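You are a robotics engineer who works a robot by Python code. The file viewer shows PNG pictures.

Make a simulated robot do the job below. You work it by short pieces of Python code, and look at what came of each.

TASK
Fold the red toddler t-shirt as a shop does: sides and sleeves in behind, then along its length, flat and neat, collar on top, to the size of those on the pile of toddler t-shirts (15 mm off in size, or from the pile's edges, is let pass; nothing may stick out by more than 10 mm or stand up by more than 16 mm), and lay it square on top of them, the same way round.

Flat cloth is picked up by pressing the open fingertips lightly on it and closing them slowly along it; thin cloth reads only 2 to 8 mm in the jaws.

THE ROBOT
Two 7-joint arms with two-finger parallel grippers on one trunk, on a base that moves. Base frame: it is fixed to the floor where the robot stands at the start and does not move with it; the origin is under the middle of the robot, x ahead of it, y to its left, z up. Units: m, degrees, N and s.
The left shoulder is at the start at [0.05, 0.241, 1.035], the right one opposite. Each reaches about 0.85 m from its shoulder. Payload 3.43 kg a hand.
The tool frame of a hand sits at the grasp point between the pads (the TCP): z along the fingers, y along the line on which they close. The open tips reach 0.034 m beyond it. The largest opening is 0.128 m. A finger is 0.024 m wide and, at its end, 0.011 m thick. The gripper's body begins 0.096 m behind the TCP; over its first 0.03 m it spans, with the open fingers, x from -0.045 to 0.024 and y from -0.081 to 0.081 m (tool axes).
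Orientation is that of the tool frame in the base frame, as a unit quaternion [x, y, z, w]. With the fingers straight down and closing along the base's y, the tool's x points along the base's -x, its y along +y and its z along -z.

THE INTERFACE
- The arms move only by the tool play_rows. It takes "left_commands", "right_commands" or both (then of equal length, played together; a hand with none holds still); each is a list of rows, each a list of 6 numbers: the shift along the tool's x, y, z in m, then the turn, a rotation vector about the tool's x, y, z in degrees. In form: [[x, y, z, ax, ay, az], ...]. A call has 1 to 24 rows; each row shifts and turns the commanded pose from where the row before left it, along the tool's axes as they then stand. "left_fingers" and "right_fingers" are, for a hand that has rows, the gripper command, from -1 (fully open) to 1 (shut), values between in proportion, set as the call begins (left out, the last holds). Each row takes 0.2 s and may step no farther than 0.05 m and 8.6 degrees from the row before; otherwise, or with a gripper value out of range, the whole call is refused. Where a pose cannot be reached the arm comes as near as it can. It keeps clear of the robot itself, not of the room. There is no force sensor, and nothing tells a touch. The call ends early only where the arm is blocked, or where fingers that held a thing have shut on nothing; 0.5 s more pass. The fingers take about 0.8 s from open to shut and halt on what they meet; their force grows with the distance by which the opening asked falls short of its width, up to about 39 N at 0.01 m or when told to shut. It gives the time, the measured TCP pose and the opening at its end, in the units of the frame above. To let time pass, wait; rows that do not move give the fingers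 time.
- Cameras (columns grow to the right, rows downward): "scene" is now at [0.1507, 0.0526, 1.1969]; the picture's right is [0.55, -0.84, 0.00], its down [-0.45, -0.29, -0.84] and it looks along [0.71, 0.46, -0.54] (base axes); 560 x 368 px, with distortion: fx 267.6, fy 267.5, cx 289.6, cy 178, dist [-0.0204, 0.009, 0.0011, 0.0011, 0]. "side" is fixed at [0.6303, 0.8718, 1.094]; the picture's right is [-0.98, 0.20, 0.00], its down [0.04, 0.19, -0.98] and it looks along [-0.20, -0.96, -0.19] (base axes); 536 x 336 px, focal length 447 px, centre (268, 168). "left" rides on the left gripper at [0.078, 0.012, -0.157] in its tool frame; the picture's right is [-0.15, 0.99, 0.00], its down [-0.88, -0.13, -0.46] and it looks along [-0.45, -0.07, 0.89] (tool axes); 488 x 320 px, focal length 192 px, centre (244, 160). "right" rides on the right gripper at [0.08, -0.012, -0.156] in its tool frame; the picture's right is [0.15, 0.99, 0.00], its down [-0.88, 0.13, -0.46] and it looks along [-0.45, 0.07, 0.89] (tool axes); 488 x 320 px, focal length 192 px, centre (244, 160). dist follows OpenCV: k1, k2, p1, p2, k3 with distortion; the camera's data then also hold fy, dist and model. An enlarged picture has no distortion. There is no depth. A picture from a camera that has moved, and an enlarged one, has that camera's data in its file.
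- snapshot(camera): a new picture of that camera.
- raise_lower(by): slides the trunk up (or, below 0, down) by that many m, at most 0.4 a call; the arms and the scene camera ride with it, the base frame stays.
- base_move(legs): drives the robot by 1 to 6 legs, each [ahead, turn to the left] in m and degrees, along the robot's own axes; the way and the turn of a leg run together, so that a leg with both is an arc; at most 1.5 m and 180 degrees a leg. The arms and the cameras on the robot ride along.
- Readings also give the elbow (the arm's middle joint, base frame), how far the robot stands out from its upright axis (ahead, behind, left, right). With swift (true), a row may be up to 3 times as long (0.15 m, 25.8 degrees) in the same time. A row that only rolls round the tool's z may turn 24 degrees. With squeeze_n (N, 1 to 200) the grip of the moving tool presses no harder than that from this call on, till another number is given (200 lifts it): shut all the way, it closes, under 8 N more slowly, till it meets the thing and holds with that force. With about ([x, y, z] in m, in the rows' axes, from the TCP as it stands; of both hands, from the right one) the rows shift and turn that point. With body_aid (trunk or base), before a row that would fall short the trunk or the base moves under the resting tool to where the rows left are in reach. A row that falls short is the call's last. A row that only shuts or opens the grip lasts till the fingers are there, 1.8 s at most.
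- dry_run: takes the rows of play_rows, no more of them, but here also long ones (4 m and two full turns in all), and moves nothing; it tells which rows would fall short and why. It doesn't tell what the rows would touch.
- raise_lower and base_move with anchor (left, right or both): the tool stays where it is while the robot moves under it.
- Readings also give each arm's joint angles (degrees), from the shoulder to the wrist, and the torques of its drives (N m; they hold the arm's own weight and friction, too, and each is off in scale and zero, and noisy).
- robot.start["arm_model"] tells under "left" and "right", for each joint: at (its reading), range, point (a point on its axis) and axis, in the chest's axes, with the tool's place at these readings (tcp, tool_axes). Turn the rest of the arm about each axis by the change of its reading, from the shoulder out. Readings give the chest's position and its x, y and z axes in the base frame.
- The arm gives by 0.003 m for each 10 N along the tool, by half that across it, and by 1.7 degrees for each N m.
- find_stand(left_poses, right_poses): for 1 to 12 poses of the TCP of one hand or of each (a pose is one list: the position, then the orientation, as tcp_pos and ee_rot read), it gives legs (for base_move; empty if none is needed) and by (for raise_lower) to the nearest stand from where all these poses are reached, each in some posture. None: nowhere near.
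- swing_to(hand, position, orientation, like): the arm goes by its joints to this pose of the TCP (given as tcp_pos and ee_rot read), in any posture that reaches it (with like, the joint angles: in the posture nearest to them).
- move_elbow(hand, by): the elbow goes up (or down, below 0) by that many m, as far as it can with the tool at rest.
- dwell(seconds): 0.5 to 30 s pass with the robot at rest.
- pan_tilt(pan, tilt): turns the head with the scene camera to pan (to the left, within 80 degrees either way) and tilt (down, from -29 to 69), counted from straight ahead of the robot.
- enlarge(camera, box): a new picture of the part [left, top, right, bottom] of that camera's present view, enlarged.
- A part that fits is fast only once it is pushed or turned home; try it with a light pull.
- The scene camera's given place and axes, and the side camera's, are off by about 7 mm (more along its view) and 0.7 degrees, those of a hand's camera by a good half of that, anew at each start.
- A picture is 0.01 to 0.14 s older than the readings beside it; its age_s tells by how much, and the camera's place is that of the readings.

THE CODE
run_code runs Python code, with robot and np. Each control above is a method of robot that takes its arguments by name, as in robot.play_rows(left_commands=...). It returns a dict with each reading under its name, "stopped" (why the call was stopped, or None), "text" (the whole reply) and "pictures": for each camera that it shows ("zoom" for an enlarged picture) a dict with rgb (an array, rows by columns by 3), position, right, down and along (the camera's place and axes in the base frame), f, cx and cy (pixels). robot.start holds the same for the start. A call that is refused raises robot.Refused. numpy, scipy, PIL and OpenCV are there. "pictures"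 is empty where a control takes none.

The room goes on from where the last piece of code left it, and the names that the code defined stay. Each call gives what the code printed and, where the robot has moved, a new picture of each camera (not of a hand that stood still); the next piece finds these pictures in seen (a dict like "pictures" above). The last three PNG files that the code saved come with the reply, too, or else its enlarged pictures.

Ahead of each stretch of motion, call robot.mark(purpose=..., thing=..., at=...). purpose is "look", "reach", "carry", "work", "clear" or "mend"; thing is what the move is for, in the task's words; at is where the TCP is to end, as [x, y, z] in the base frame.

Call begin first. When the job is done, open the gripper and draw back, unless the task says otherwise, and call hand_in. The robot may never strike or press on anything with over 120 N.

Request:
begin()

```text
The code runs in /workdir/runs/start0.
time_s: 0.0
left_tcp_pos: [0.3246, 0.2975, 1.0994]
left_ee_rot: [-0.001, 1.0, -0.003, -0.002]
left_finger_gap: 0.1281
left_joint angles: [-2.6, 135.3, 34.4, 102.9, -37.7, 101.1, -145.9]
left_joint torques: [5.09, 7.17, 4.54, -4.21, 0.12, -0.12, -0.13]
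left_elbow: [0.077, 0.451, 1.262]
right_tcp_pos: [0.4401, -0.0161, 1.1245]
right_ee_rot: [0.002, 1.0, 0.001, 0.0]
right_finger_gap: 0.1281
right_joint angles: [141.0, 1.9, -112.1, 56.8, 142.3, -104.2, 51.5]
right_joint torques: [11.58, 3.91, 2.09, -5.91, 0.25, -0.03, -0.03]
right_elbow: [0.251, -0.233, 1.271]
trunk travel left (down, up): [-0.206, 0.195]
robot x, y, heading: [0.0002, 0.0033, -0.0]
stands out: [0.49, 0.28, 0.52, 0.31]
chest position: [-0.0, 0.0, 1.0348]
chest axes: [[1.0, 0.0, 0.0], [0.0, 1.0, 0.0], [0.0, 0.0, 1.0]]
head pan, tilt: [33.1, 32.4]
at 0 s; pictures: scene, right, left, side
```

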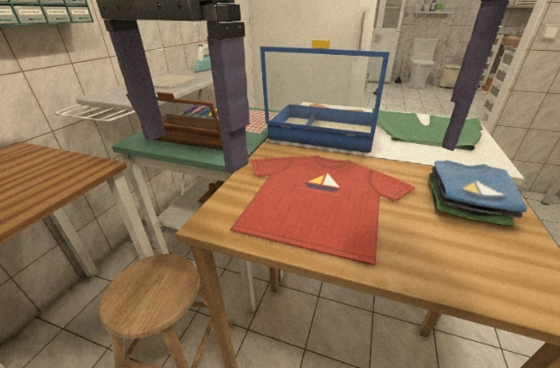

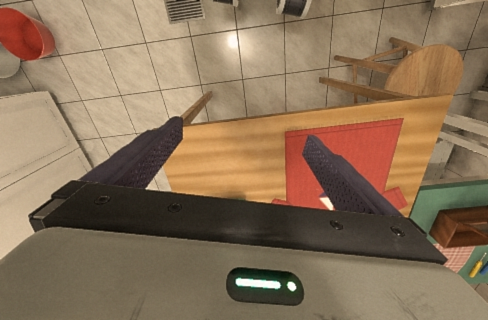

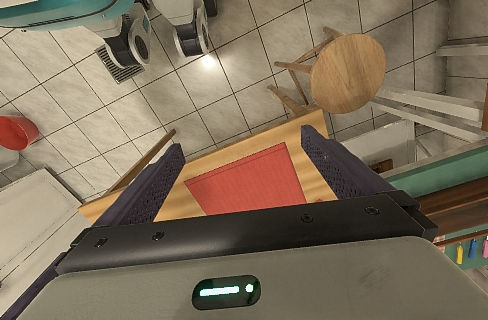

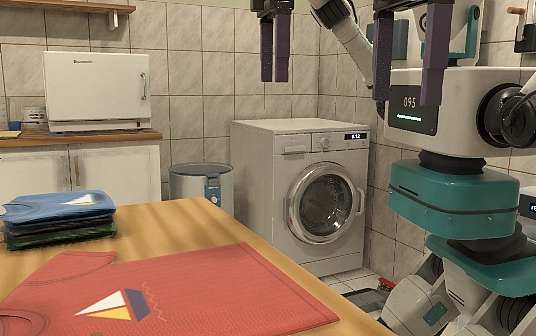

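```python
import pprint
s=robot.start
for k,v in s.items():
    if k not in('pictures','text'): print(k, v)
for k,p in s['pictures'].items():
    print(k,{a:(b if a!='rgb' else b.shape) for a,b in p.items()})
z1=robot.enlarge(camera='scene',box=[220,130,430,270])
z2=robot.enlarge(camera='scene',box=[415,145,545,235])
z3=robot.enlarge(camera='side',box=[0,170,140,260])
for z in (z1,z2,z3):
    print({a:(b if a!='rgb' else b.shape) for a,b in z['pictures']['zoom'].items()})
```

```text
stopped None
time_s 0.0
left_tcp_pos [0.3246, 0.2975, 1.0994]
left_ee_rot [-0.001, 1.0, -0.003, -0.002]
left_finger_gap 0.1281
left_joint angles [-2.6, 135.3, 34.4, 102.9, -37.7, 101.1, -145.9]
left_joint torques [5.09, 7.17, 4.54, -4.21, 0.12, -0.12, -0.13]
left_elbow [0.077, 0.451, 1.262]
right_tcp_pos [0.4401, -0.0161, 1.1245]
right_ee_rot [0.002, 1.0, 0.001, 0.0]
right_finger_gap 0.1281
right_joint angles [141.0, 1.9, -112.1, 56.8, 142.3, -104.2, 51.5]
right_joint torques [11.58, 3.91, 2.09, -5.91, 0.25, -0.03, -0.03]
right_elbow [0.251, -0.233, 1.271]
trunk travel left (down, up) [-0.206, 0.195]
robot x, y, heading [0.0002, 0.0033, -0.0]
stands out [0.49, 0.28, 0.52, 0.31]
chest position [-0.0, 0.0, 1.0348]
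chest axes [[1.0, 0.0, 0.0], [0.0, 1.0, 0.0], [0.0, 0.0, 1.0]]
head pan, tilt [33.1, 32.4]
arm_model {'left': {'at': [-2.56, 135.27, 34.38, 102.86, -37.71, 101.08, -145.94], 'range': [[-66.0, 170.0], [-23.0, 147.0], [-147.0, 147.0], [2.0, 144.0], [-164.0, 164.0], [-115.0, 115.0], [-172.0, 172.0]], 'point': [[0.05, 0.1767, 0.0], [0.05, 0.2411, 0.0], [0.0529, 0.3066, 0.066], [0.0767, 0.4513, 0.2272], [0.1592, 0.4106, 0.2612], [0.3253, 0.2989, 0.3006], [0.3251, 0.2986, 0.2456]], 'axis': [[0.0, -1.0, 0.0], [0.999, 0.0, -0.0446], [-0.0317, -0.7037, -0.7098], [0.5382, 0.5864, -0.6054], [-0.8141, 0.5477, -0.1931], [0.5593, 0.8289, -0.0067], [0.0029, 0.0061, 1.0]], 'slides': [False, False, False, False, False, False, False], 'tcp': [0.3246, 0.2975, 0.0646], 'tool_axes': [[-1.0, -0.0009, 0.0029], [-0.0009, 1.0, -0.0061], [-0.0029, -0.0061, -1.0]]}, 'right': {'at': [140.99, 1.88, -112.13, 56.82, 142.32, -104.19, 51.52], 'range': [[-66.0, 170.0], [-23.0, 147.0], [-147.0, 147.0], [2.0, 144.0], [-164.0, 164.0], [-115.0, 115.0], [-172.0, 172.0]], 'point': [[0.05, -0.1768, 0.0], [0.05, -0.2412, 0.0], [0.1085, -0.2442, 0.0722], [0.2513, -0.2328, 0.2365], [0.3165, -0.1708, 0.2755], [0.44, -0.0164, 0.3257], [0.44, -0.0163, 0.2707]], 'axis': [[0.0, -1.0, 0.0], [0.777, 0.0, -0.6295], [0.6292, -0.0328, 0.7766], [-0.712, 0.3764, 0.5928], [0.6053, 0.757, 0.2463], [0.7811, -0.6244, -0.0005], [0.0004, 0.0012, -1.0]], 'slides': [False, False, False, False, False, False, False], 'tcp': [0.4401, -0.0161, 0.0897], 'tool_axes': [[-1.0, 0.0027, -0.0004], [0.0027, 1.0, 0.0012], [0.0004, 0.0012, -1.0]]}}
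scene {'position': array([0.1507, 0.0526, 1.1969]), 'right': array([ 0.5465, -0.8375,  0.    ]), 'down': array([-0.449 , -0.293 , -0.8442]), 'along': array([ 0.707 ,  0.4613, -0.5361]), 'f': 267.6, 'cx': 289.6, 'cy': 178.0, 'fy': 267.5, 'dist': array([-0.0204,  0.009 ,  0.0011,  0.0011,  0.    ]), 'model': 'radial', 'age_s': 0.025, 'rgb': (368, 560, 3)}
right {'position': array([ 0.3601, -0.0284,  1.2805]), 'right': array([-1.443e-01,  9.895e-01,  4.000e-04]), 'down': array([0.8804, 0.1282, 0.4566]), 'along': array([ 0.4517,  0.0663, -0.8897]), 'f': 192.0, 'cx': 244.0, 'cy': 160.0, 'age_s': 0.039, 'rgb': (320, 488, 3)}
left {'position': array([0.2481, 0.3093, 1.2567]), 'right': array([ 0.1449,  0.9894, -0.0069]), 'down': array([ 0.8819, -0.126 ,  0.4543]), 'along': array([ 0.4487, -0.0719, -0.8908]), 'f': 192.0, 'cx': 244.0, 'cy': 160.0, 'age_s': 0.02, 'rgb': (320, 488, 3)}
side {'position': array([0.6303, 0.8718, 1.094 ]), 'right': array([-0.979 ,  0.2038,  0.    ]), 'down': array([ 0.0386,  0.1856, -0.9819]), 'along': array([-0.2001, -0.9613, -0.1895]), 'f': 447.4, 'cx': 268.0, 'cy': 168.0, 'age_s': 0.05, 'rgb': (336, 536, 3)}
{'position': array([0.1507, 0.0526, 1.1969]), 'right': array([ 0.5465, -0.8375,  0.    ]), 'down': array([-0.449 , -0.293 , -0.8442]), 'along': array([ 0.707 ,  0.4613, -0.5361]), 'f': 702.1, 'cx': 186.7, 'cy': 126.7, 'age_s': 0.025, 'rgb': (369, 560, 3)}
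{'position': array([0.1507, 0.0526, 1.1969]), 'right': array([ 0.5465, -0.8375,  0.    ]), 'down': array([-0.449 , -0.293 , -0.8442]), 'along': array([ 0.707 ,  0.4613, -0.5361]), 'f': 1087.2, 'cx': -498.6, 'cy': 136.3, 'age_s': 0.025, 'rgb': (369, 560, 3)}
{'position': array([0.6303, 0.8718, 1.094 ]), 'right': array([-0.979 ,  0.2038,  0.    ]), 'down': array([ 0.0386,  0.1856, -0.9819]), 'along': array([-0.2001, -0.9613, -0.1895]), 'f': 1670.3, 'cx': 1000.5, 'cy': -7.5, 'age_s': 0.05, 'rgb': (336, 536, 3)}
at 0 s; pictures: 002_zoom.png, 003_zoom.png, 004_zoom.png
```

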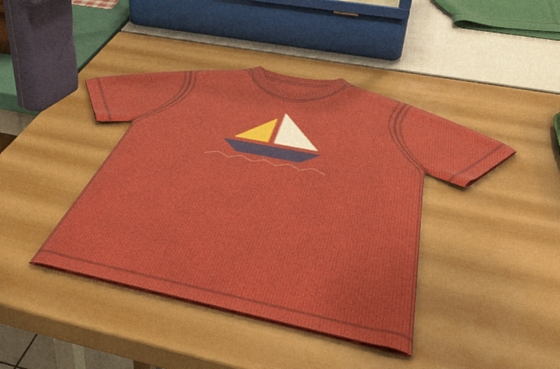

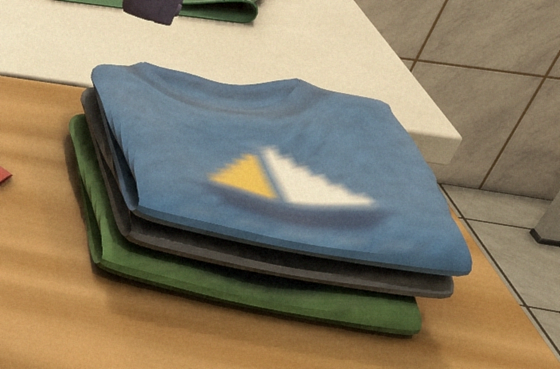

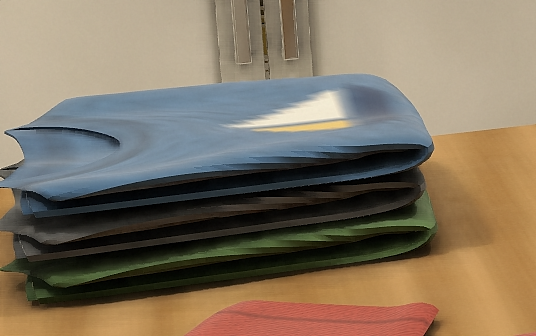

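```python
import cv2
from PIL import Image
def save(p,name,scale=1):
    im=p['rgb'] if isinstance(p,dict) else p
    if scale!=1: im=cv2.resize(im,None,fx=scale,fy=scale,interpolation=cv2.INTER_CUBIC)
    Image.fromarray(im).save(name)
def ray(p,u,v):
    if 'dist' in p and p.get('dist') is not None:
        K=np.array([[p['f'],0,p['cx']],[0,p.get('fy',p['f']),p['cy']],[0,0,1.]])
        x,y=cv2.undistortPoints(np.array([[[u,v]]],float),K,np.array(p['dist']))[0,0]
    else:
        x=(u-p['cx'])/p['f'];y=(v-p['cy'])/p['f']
    d=np.array(p['along'])+x*np.array(p['right'])+y*np.array(p['down'])
    return np.array(p['position'],float),d/np.linalg.norm(d)
def onz(p,u,v,z):
    o,d=ray(p,u,v); return o+d*(z-o[2])/d[2]
def tri(*obs):
    A=np.zeros((3,3));b=np.zeros(3);R=[]
    for p,u,v in obs:
        o,d=ray(p,u,v);M=np.eye(3)-np.outer(d,d);A+=M;b+=M@o;R.append((o,M))
    X=np.linalg.solve(A,b)
    return X,[float(np.linalg.norm(M@(X-o))) for o,M in R]
def proj(p,X):
    X=np.atleast_2d(X)-np.array(p['position'])
    x=X@np.array(p['right']);y=X@np.array(p['down']);z=X@np.array(p['along'])
    x=x/z;y=y/z
    if 'dist' in p and p.get('dist') is not None:
        k1,k2,p1,p2,k3=p['dist'];r2=x*x+y*y;k=1+k1*r2+k2*r2*r2+k3*r2**3
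        x,y=x*k+2*p1*x*y+p2*(r2+2*x*x),y*k+p1*(r2+2*y*y)+2*p2*x*y
    return np.stack([x*p['f']+p['cx'],y*p.get('fy',p['f'])+p['cy']],-1)
np.set_printoptions(precision=4,suppress=True,linewidth=160)
P0=robot.start['pictures']
Z1,Z2,Z3=[z['pictures']['zoom'] for z in (z1,z2,z3)]
Z4=robot.enlarge(camera='side',box=[0,200,360,336])['pictures']['zoom']
Z5=robot.enlarge(camera='right',box=[270,100,430,230])['pictures']['zoom']
Z6=robot.enlarge(camera='left',box=[170,125,330,230])['pictures']['zoom']
```

```text
at 0 s; pictures: 005_zoom.png, 006_zoom.png, 007_zoom.png
```

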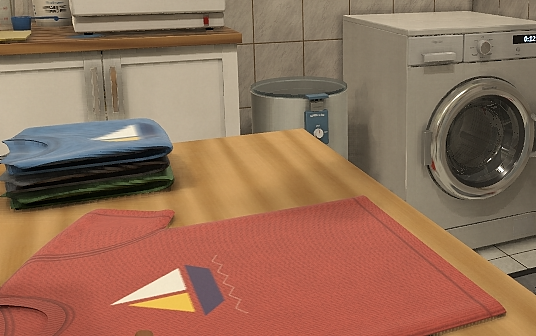

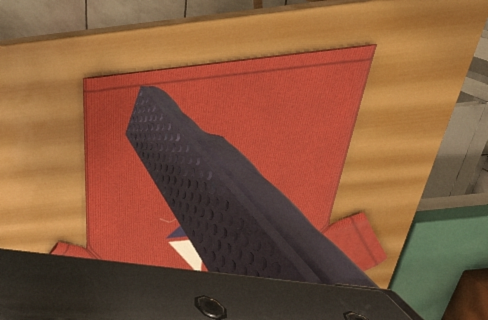

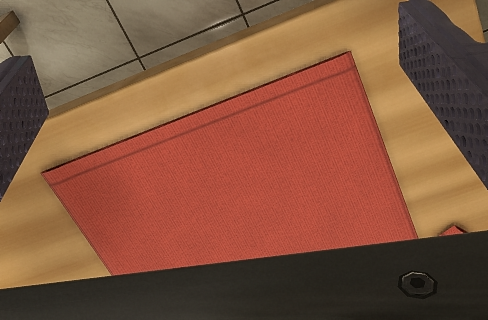

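```python
A=[(Z1,411,353),(Z4,364,196),(Z5,84,78),(Z6,42,173)]
B=[(Z1,30,262),(Z4,506,313),(Z5,376,44),(Z6,350,52)]
for o in (A,B):
    print(tri(*o)); print(tri(*o[2:])); print(tri(*o[:2])); print(tri(o[0],o[2]),tri(o[1],o[2]))
print(tri((Z1,515,150),(Z4,94,210)))
print(tri((Z1,464,186),(Z4,174,211),(Z5,58,241)))
print(tri((Z1,96,121),(Z5,362,211),(Z6,455,225)))
print(tri((Z1,85,80),(Z5,387,259)))
print(tri((Z1,285,113),(Z4,111,304)))
```

```text
(array([0.5109, 0.0996, 0.8061]), [0.003125210759183619, 0.0027683973665066997, 0.006258846639911389, 0.007169473392234657])
(array([0.5068, 0.0996, 0.8162]), [0.00559394657177854, 0.005593946571778423])
(array([0.5119, 0.1003, 0.804 ]), [0.002315029409764736, 0.0023150294097646056])
(array([0.5036, 0.0996, 0.8095]), [0.0006594717333983025, 0.0006594717333982665]) (array([0.5094, 0.0997, 0.8041]), [0.004303814443317892, 0.004303814443318044])
(array([0.4342, 0.3855, 0.8021]), [0.002312167333850206, 0.0037972867164189836, 0.007408333480031539, 0.0074041485631112115])
(array([0.4294, 0.3777, 0.8177]), [0.005034023329726873, 0.005034023329726713])
(array([0.4358, 0.3882, 0.8   ]), [0.0019749818674549883, 0.001974981867454898])
(array([0.4257, 0.3793, 0.8115]), [0.00022912465549722937, 0.0002291246554970442]) (array([0.4321, 0.3873, 0.8002]), [0.00513165597901445, 0.00513165597901436])
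(array([0.8222, 0.0938, 0.8043]), [0.006215920756643348, 0.006215920756643326])
(array([0.7273, 0.1203, 0.8047]), [0.003130527735377973, 0.009810403232810691, 0.006852960532796481])
(array([0.6194, 0.4689, 0.8129]), [0.0028683546974345797, 0.002735571675158007, 0.005487627843684843])
(array([0.6838, 0.5407, 0.808 ]), [0.00016237419434420662, 0.00016237419434436223])
(array([0.7594, 0.3187, 0.8036]), [0.005132893386721761, 0.0051328933867217695])
at 0 s; pictures: none, as the robot has not moved
```

```python
def ortho(p,z,x0,x1,y0,y1,res=0.001,grid=0.05,R=None,O=None):
    # image: up = +x, left = +y
    xs=np.arange(x1,x0,-res);ys=np.arange(y1,y0,-res)
    X,Y=np.meshgrid(xs,ys,indexing='ij')
    P=np.stack([X,Y,np.full_like(X,z)],-1).reshape(-1,3)
    if R is not None:
        P[:,:2]=P[:,:2]@R.T+O
    uv=proj(p,P).reshape(X.shape+(2,)).astype(np.float32)
    im=cv2.remap(p['rgb'],uv[...,0],uv[...,1],cv2.INTER_CUBIC)
    dep=((P-np.array(p['position']))@np.array(p['along'])).reshape(X.shape)
    im[dep<=0]=0
    if grid:
        ov=im.copy()
        for x in np.arange(np.ceil(x0/grid)*grid,x1,grid):
            r=int(round((x1-x)/res));cv2.line(ov,(0,r),(im.shape[1],r),(255,255,255),1)
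        for y in np.arange(np.ceil(y0/grid)*grid,y1,grid):
            c=int(round((y1-y)/res));cv2.line(ov,(c,0),(c,im.shape[0]),(255,255,255),1)
        im=cv2.addWeighted(im,.7,ov,.3,0)
        for x in np.arange(np.ceil(x0/grid)*grid,x1,grid):
            r=int(round((x1-x)/res));cv2.putText(im,'%.2f'%x,(2,r-2),0,.4,(255,255,0),1)
        for y in np.arange(np.ceil(y0/grid)*grid,y1,grid):
            c=int(round((y1-y)/res));cv2.putText(im,'%.2f'%y,(c+2,12),0,.4,(255,255,0),1)
    return im
save(ortho(P0['scene'],0.805,0.3,1.1,-0.45,0.7,res=0.001),'o1.png')
save(P0['scene'],'s.png',2)
save(P0['side'],'sd.png',2)
```

```text
at 0 s; pictures: o1.png, s.png, sd.png
```

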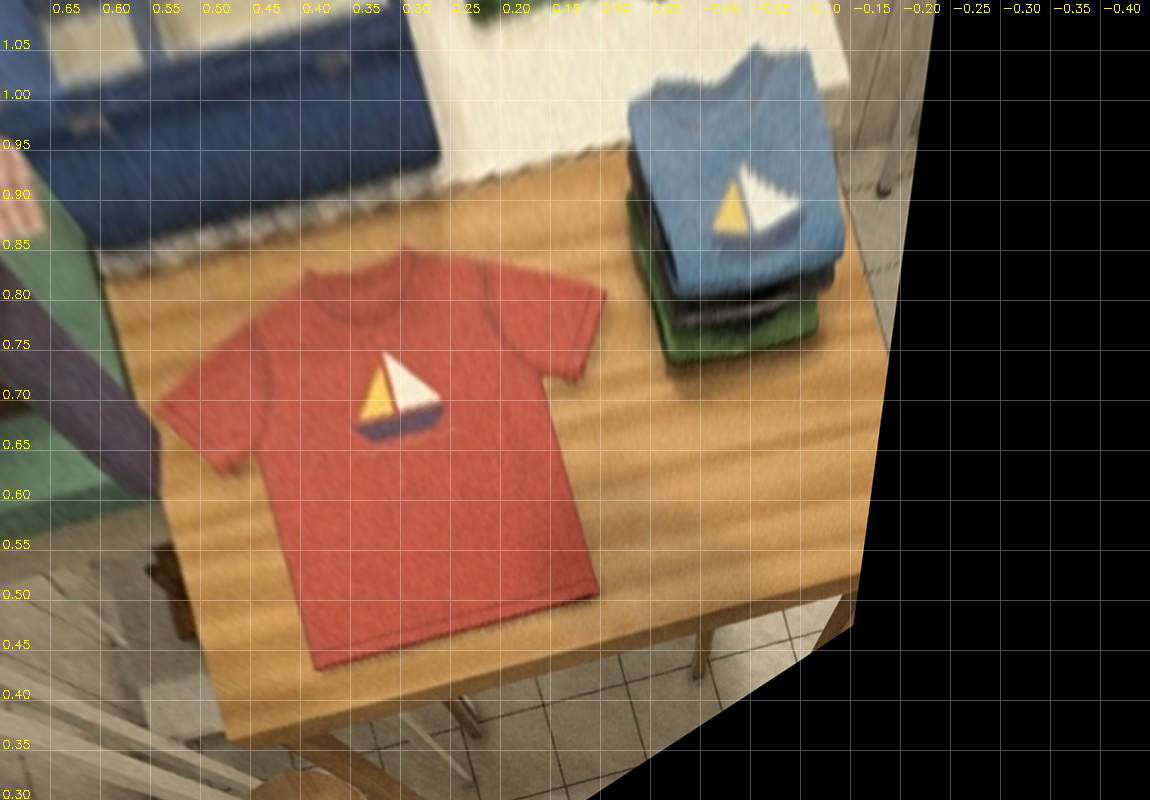

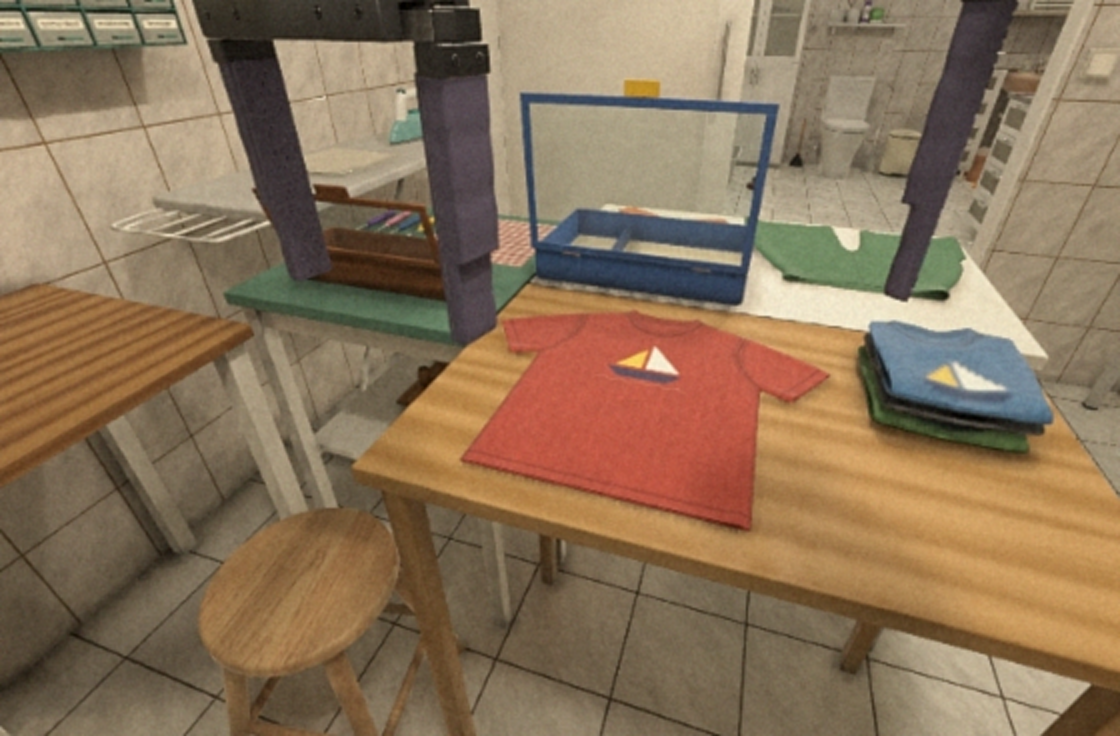

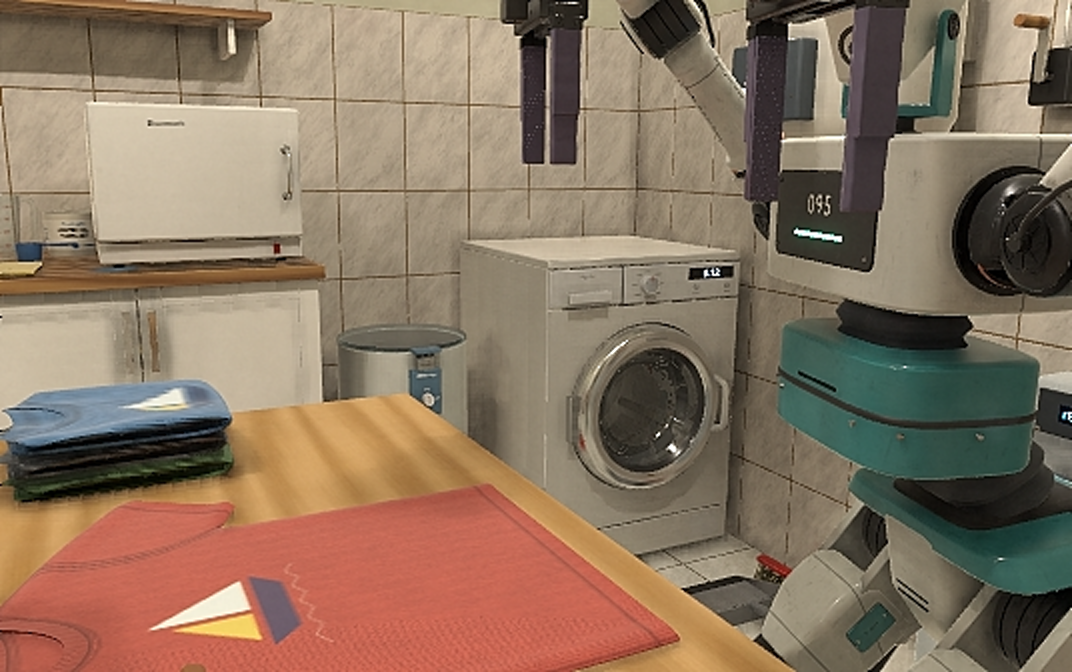

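```python
th=np.radians(14.7);RT=np.array([[np.cos(th),-np.sin(th)],[np.sin(th),np.cos(th)]])
save(ortho(P0['left'],0.0,-0.4,1.0,-0.8,0.9,res=0.002,grid=0.1,R=RT,O=np.zeros(2)),'o1.png')
save(ortho(P0['right'],0.0,-0.4,1.0,-0.8,0.9,res=0.002,grid=0.1,R=RT,O=np.zeros(2)),'o2.png')
save(ortho(P0['scene'],0.0,0,1.4,-0.8,0.9,res=0.002,grid=0.1,R=RT,O=np.zeros(2)),'o3.png')
```

```text
at 0 s; pictures: o1.png, o2.png, o3.png
```

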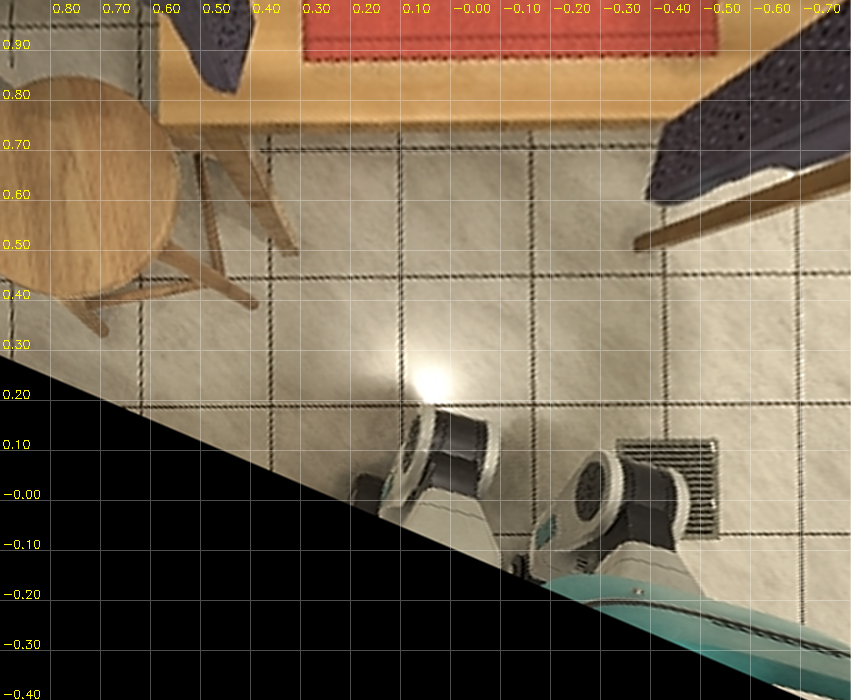

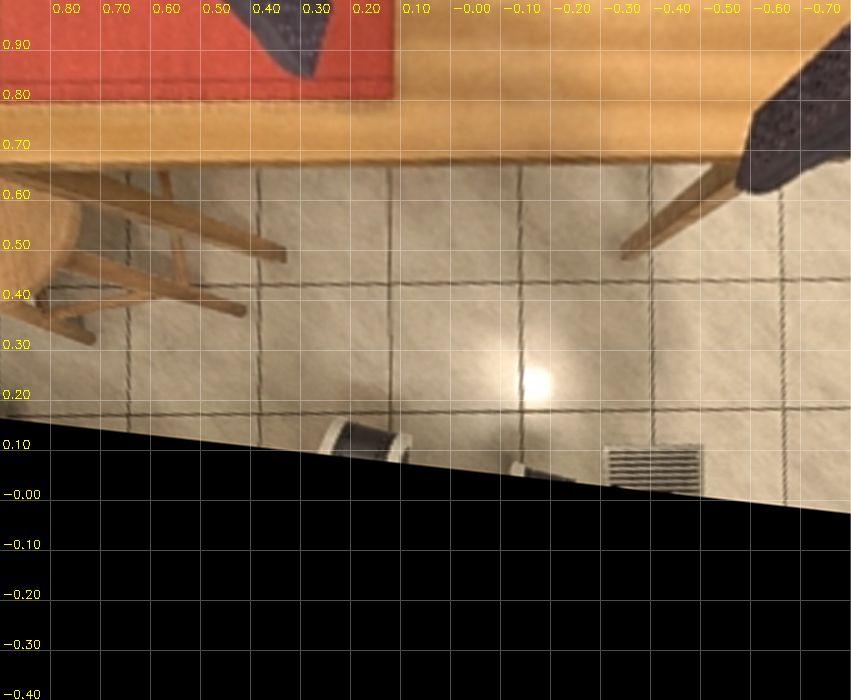

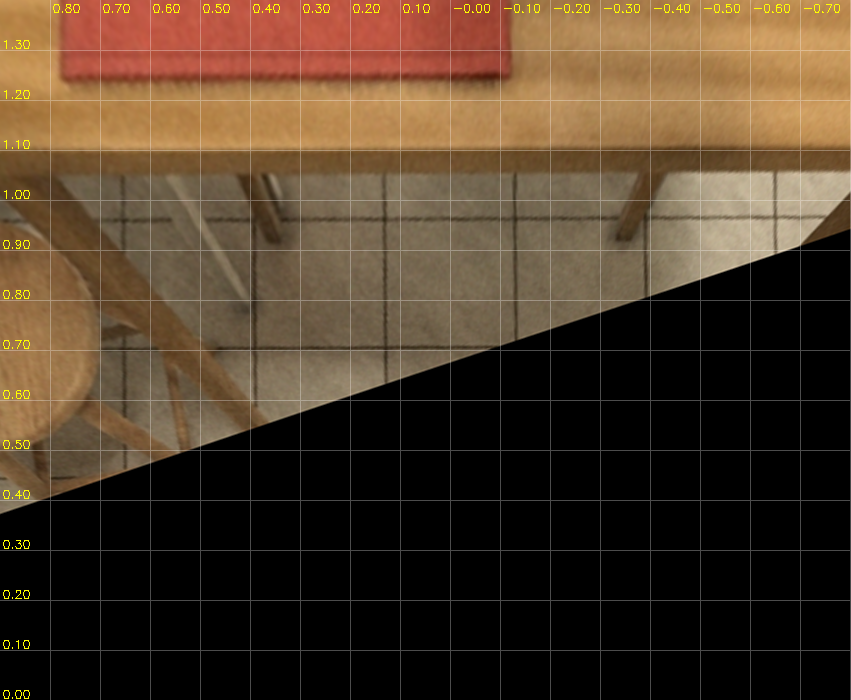

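```python
ZL1=robot.enlarge(camera='left',box=[0,0,244,160])['pictures']['zoom']
ZL2=robot.enlarge(camera='left',box=[230,0,474,160])['pictures']['zoom']
ZR1=robot.enlarge(camera='right',box=[120,0,364,160])['pictures']['zoom']
save(ZL1,'a.png',2);save(ZL2,'b.png',2);save(ZR1,'c.png',2)
```

```text
at 0 s; pictures: a.png, b.png, c.png
```

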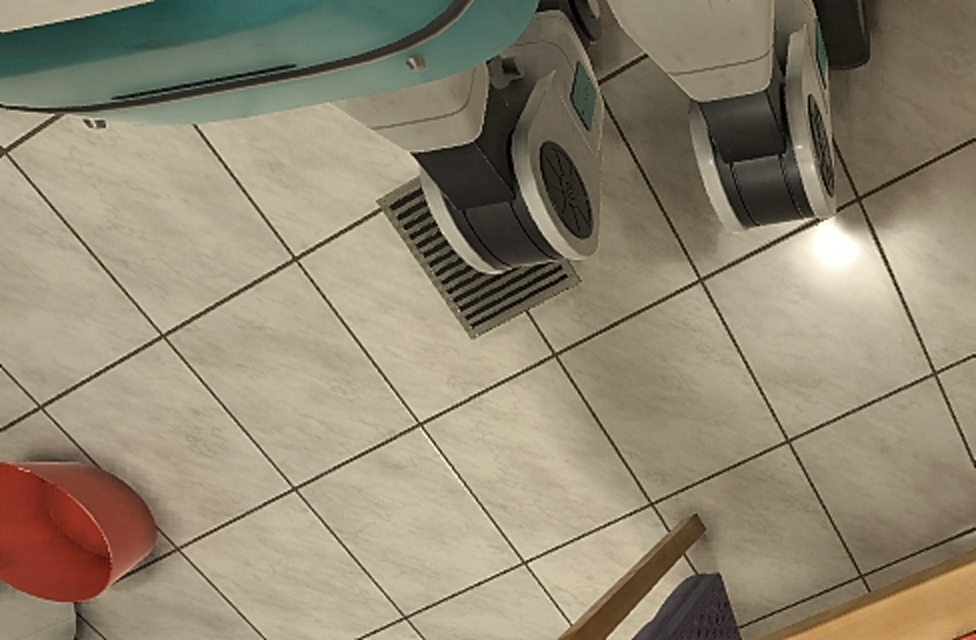

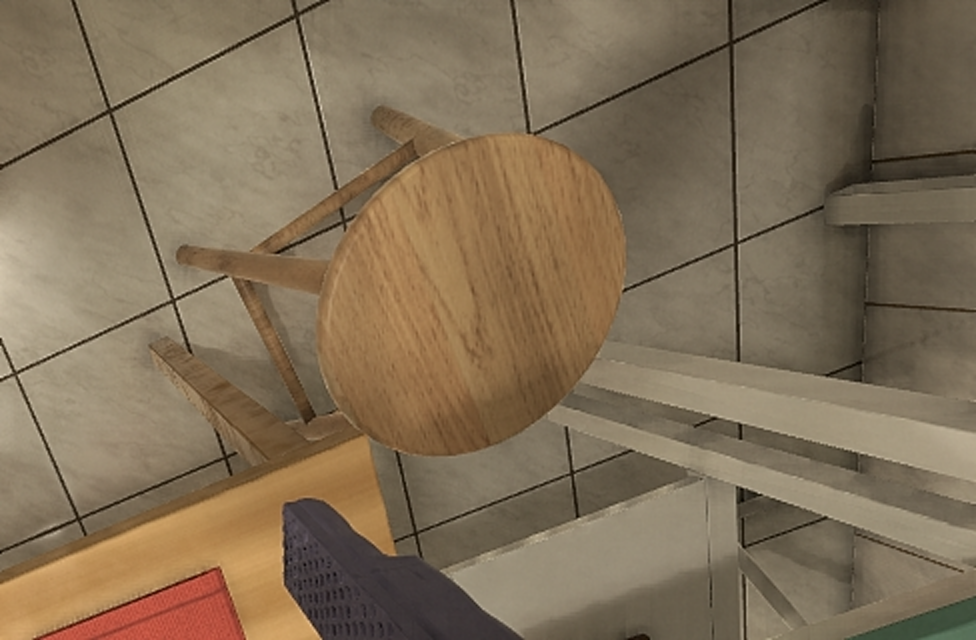

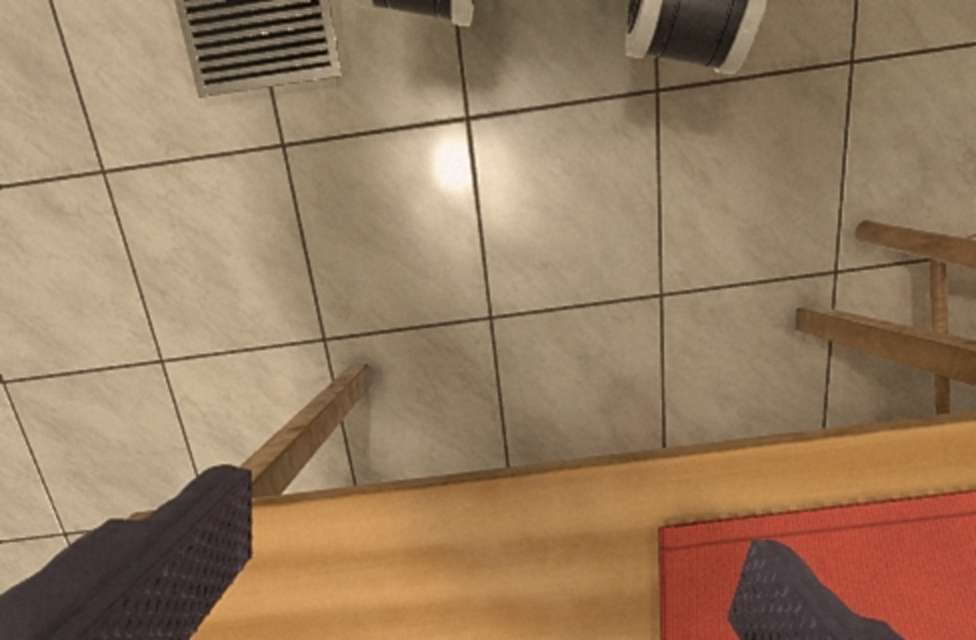

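```python
from scipy.spatial.transform import Rotation as Rot, Slerp
def pose(r,h): return np.array(r[h+'_tcp_pos'],float),Rot.from_quat(r[h+'_ee_rot'])
def tipcorners(r,h,gap=None):
    p,R=pose(r,h); g=(r[h+'_finger_gap'] if gap is None else gap)/2
    out=[]
    for s in(-1,1):
        out.append(p+R.apply([[-.012,s*g,.034],[.012,s*g,.034],[.012,s*(g+.011),.034],[-.012,s*(g+.011),.034]]))
    return out
def overlay(p,polys,scale=2,col=(0,255,0)):
    im=cv2.resize(p['rgb'],None,fx=scale,fy=scale,interpolation=cv2.INTER_CUBIC)
    for P in polys:
        uv=(proj(p,P)+.5)*scale-.5
        cv2.polylines(im,[np.round(uv*16).astype(np.int32)],True,col,1,cv2.LINE_AA,4)
    return im
def zoom(cam,c,w):
    W,H={'scene':(560,368),'side':(536,336),'left':(488,320),'right':(488,320)}[cam]
    h=w*H/W
    l=int(np.clip(c[0]-w/2,0,W-w));t=int(np.clip(c[1]-h/2,0,H-h))
    return robot.enlarge(camera=cam,box=[l,t,int(l+w),int(t+h)])['pictures']['zoom']
ims=[];CZ={}
for h in('left','right'):
    row=[]
    for i,T in enumerate(tipcorners(s,h)):
        z=zoom(h,proj(P0[h],T.mean(0))[0],80);CZ[h,i]=z
        row.append(overlay(z,[T],1))
    ims.append(np.hstack(row))
save(np.vstack(ims),'a.png')
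for cam,nm in(('scene','b.png'),('side','c.png')):
    ims=[]
    for h in('left','right'):
        row=[]
        for i,T in enumerate(tipcorners(s,h)):
            z=zoom(cam,proj(P0[cam],T.mean(0))[0],92);CZ[cam,h,i]=z
            row.append(overlay(z,[T],1))
        hh=min(r.shape[0] for r in row)
        ims.append(np.hstack([r[:hh] for r in row]))
    ww=min(r.shape[1] for r in ims)
    save(np.vstack([r[:,:ww] for r in ims]),nm)
print({k:v['rgb'].shape for k,v in CZ.items()})
for (u,v) in[(389,190),(385,100),(381,310),(425,237)]:
    o,d=ray(P0['side'],u,v);print([(o+d*(y-o[1])/d[1]).round(3) for y in(-.13,0,.13)])
```

```text
{('left', 0): (320, 488, 3), ('left', 1): (320, 488, 3), ('right', 0): (320, 488, 3), ('right', 1): (320, 488, 3), ('scene', 'left', 0): (369, 560, 3), ('scene', 'left', 1): (369, 560, 3), ('scene', 'right', 0): (369, 560, 3), ('scene', 'right', 1): (369, 560, 3), ('side', 'left', 0): (336, 536, 3), ('side', 'left', 1): (336, 536, 3), ('side', 'right', 0): (336, 536, 3), ('side', 'right', 1): (336, 536, 3)}
[array([ 0.113, -0.13 ,  0.828]), array([0.18 , 0.   , 0.863]), array([0.247, 0.13 , 0.897])]
[array([ 0.136, -0.13 ,  1.051]), array([0.2  , 0.   , 1.057]), array([0.264, 0.13 , 1.062])]
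[array([ 0.118, -0.13 ,  0.504]), array([0.185, 0.   , 0.581]), array([0.251, 0.13 , 0.657])]
[array([ 0.005, -0.13 ,  0.697]), array([0.086, 0.   , 0.749]), array([0.167, 0.13 , 0.8  ])]
at 0 s; pictures: a.png, b.png, c.png
```

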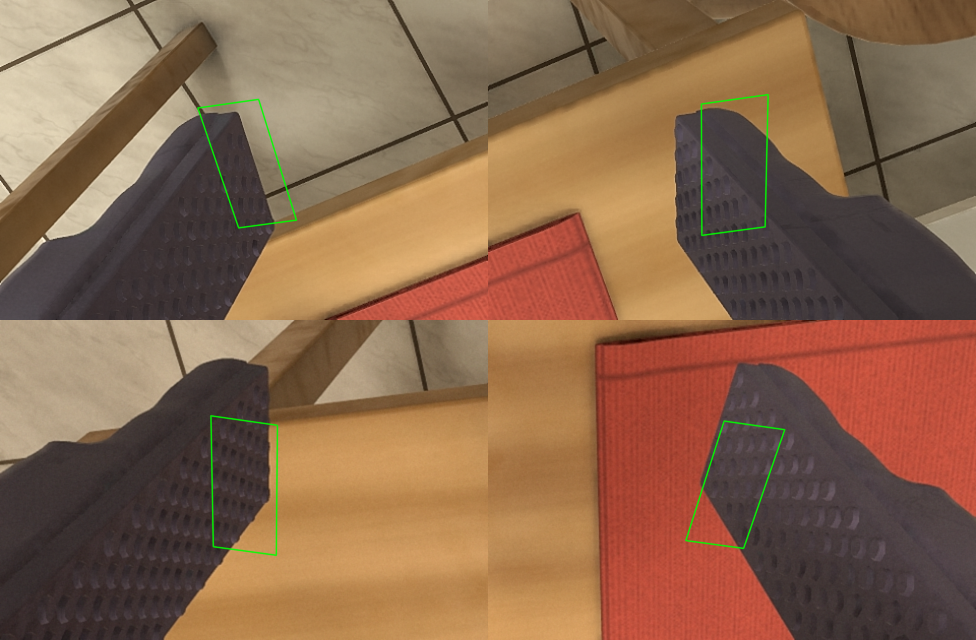

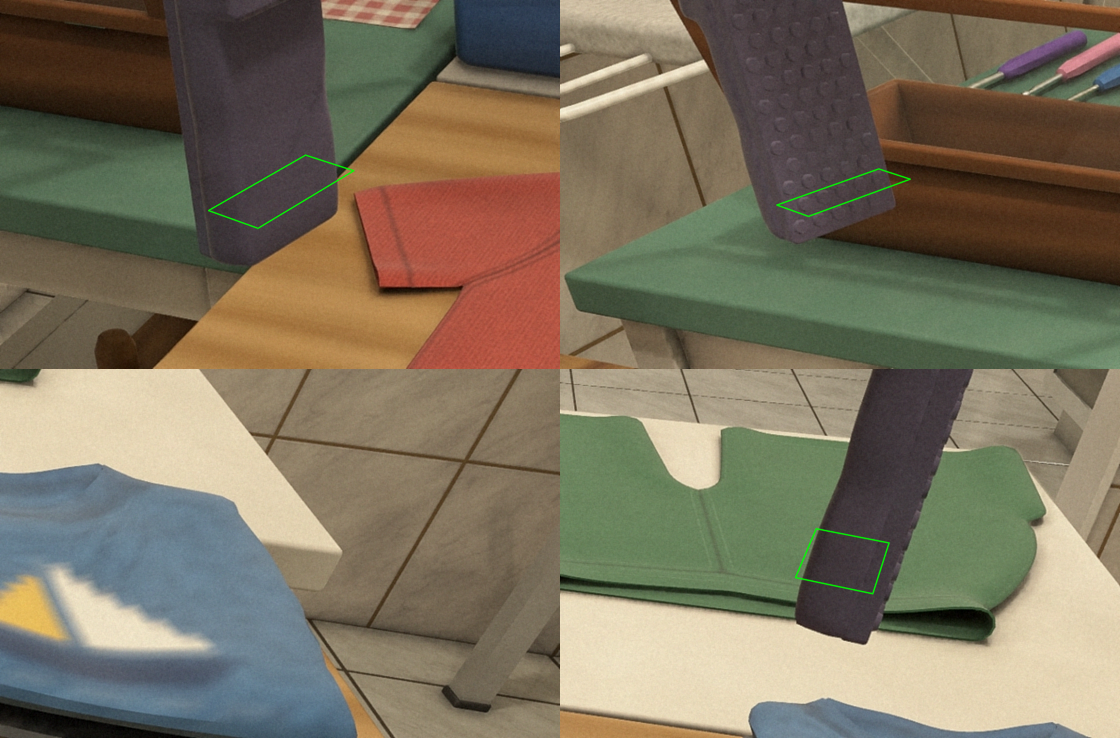

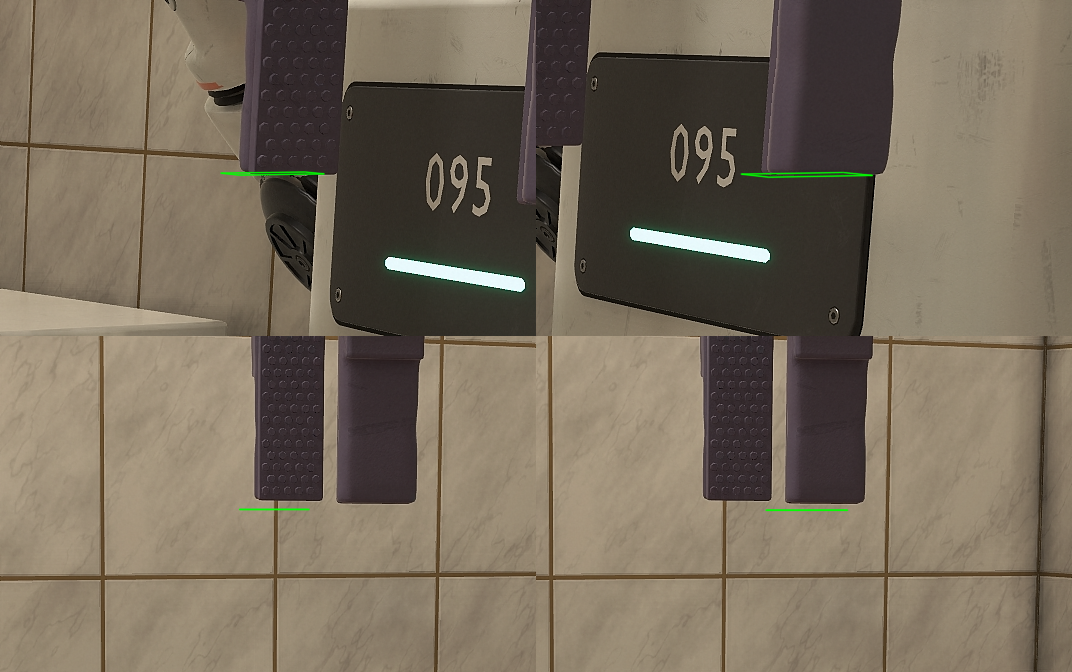

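```python
ZS1=robot.enlarge(camera='scene',box=[230,260,400,368])['pictures']['zoom']
Z1b=robot.enlarge(camera='scene',box=[220,130,430,270])['pictures']['zoom']
Z4b=robot.enlarge(camera='side',box=[0,210,200,336])['pictures']['zoom']
save(ZS1,'a.png',2);save(Z1b,'b.png',2);save(Z4b,'c.png',2)
```

```text
at 0 s; pictures: a.png, b.png, c.png
```

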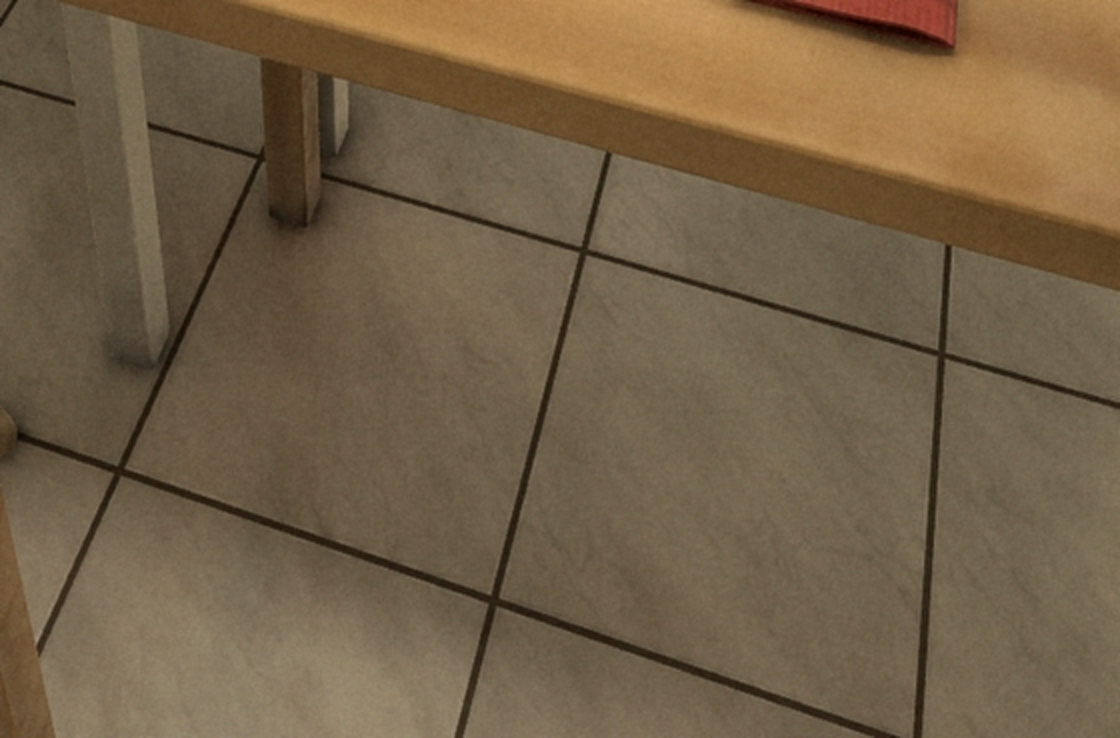

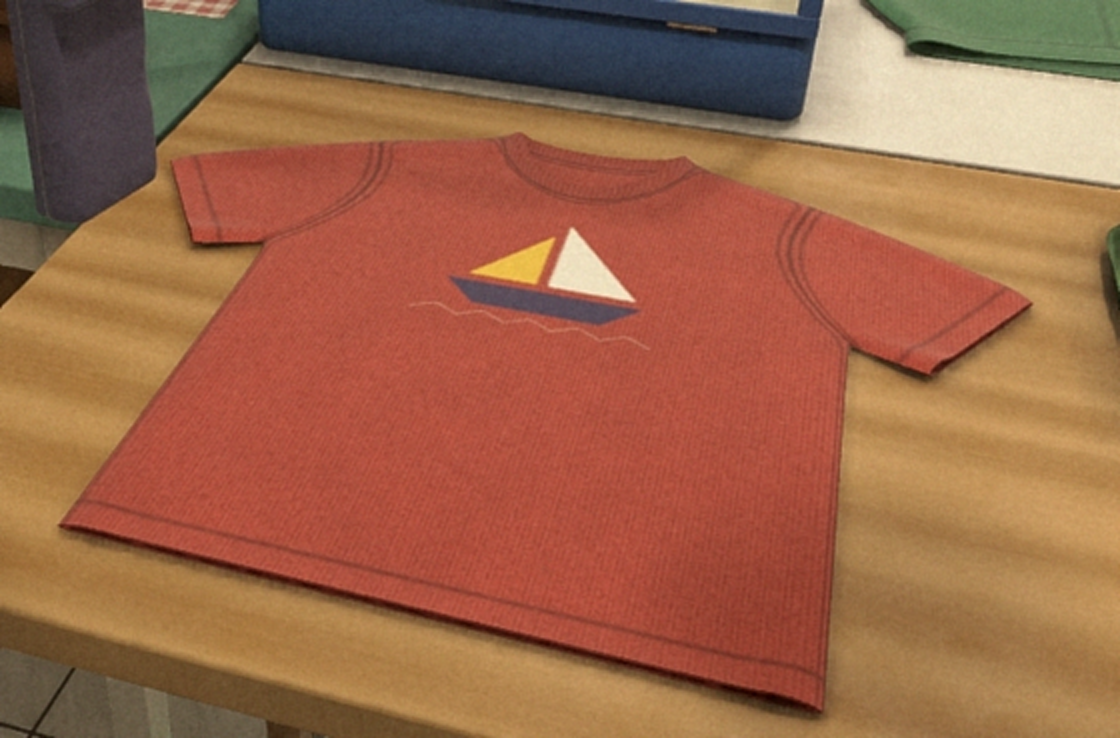

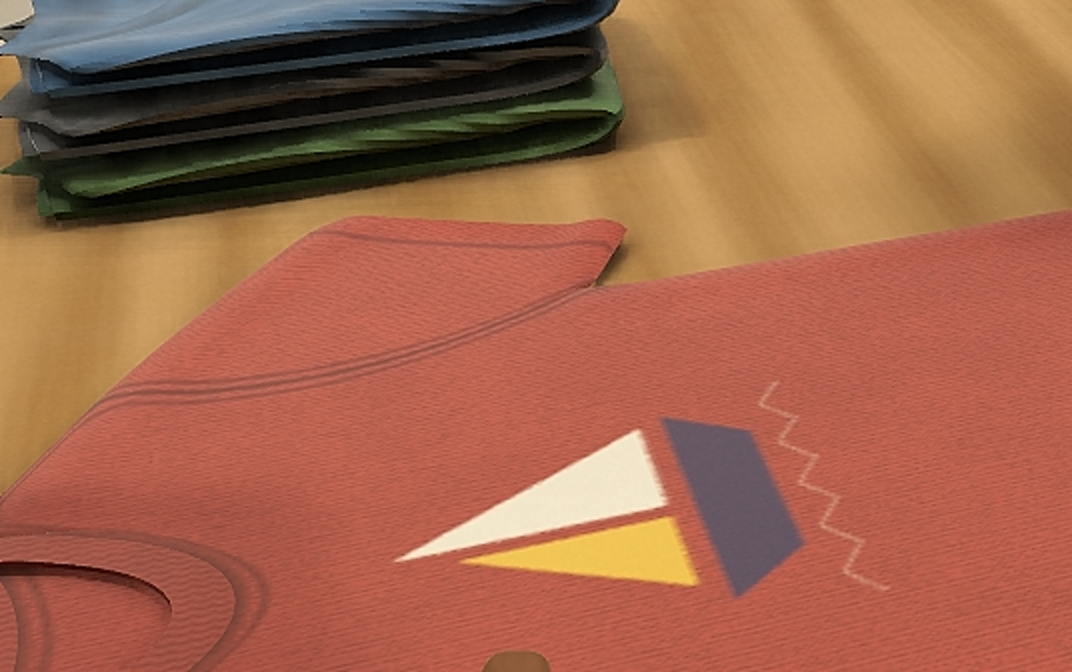

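```python
save(Z4,'a.png',2);save(Z5,'b.png',2);save(Z6,'c.png',2)
```

```text
at 0 s; pictures: a.png, b.png, c.png
```

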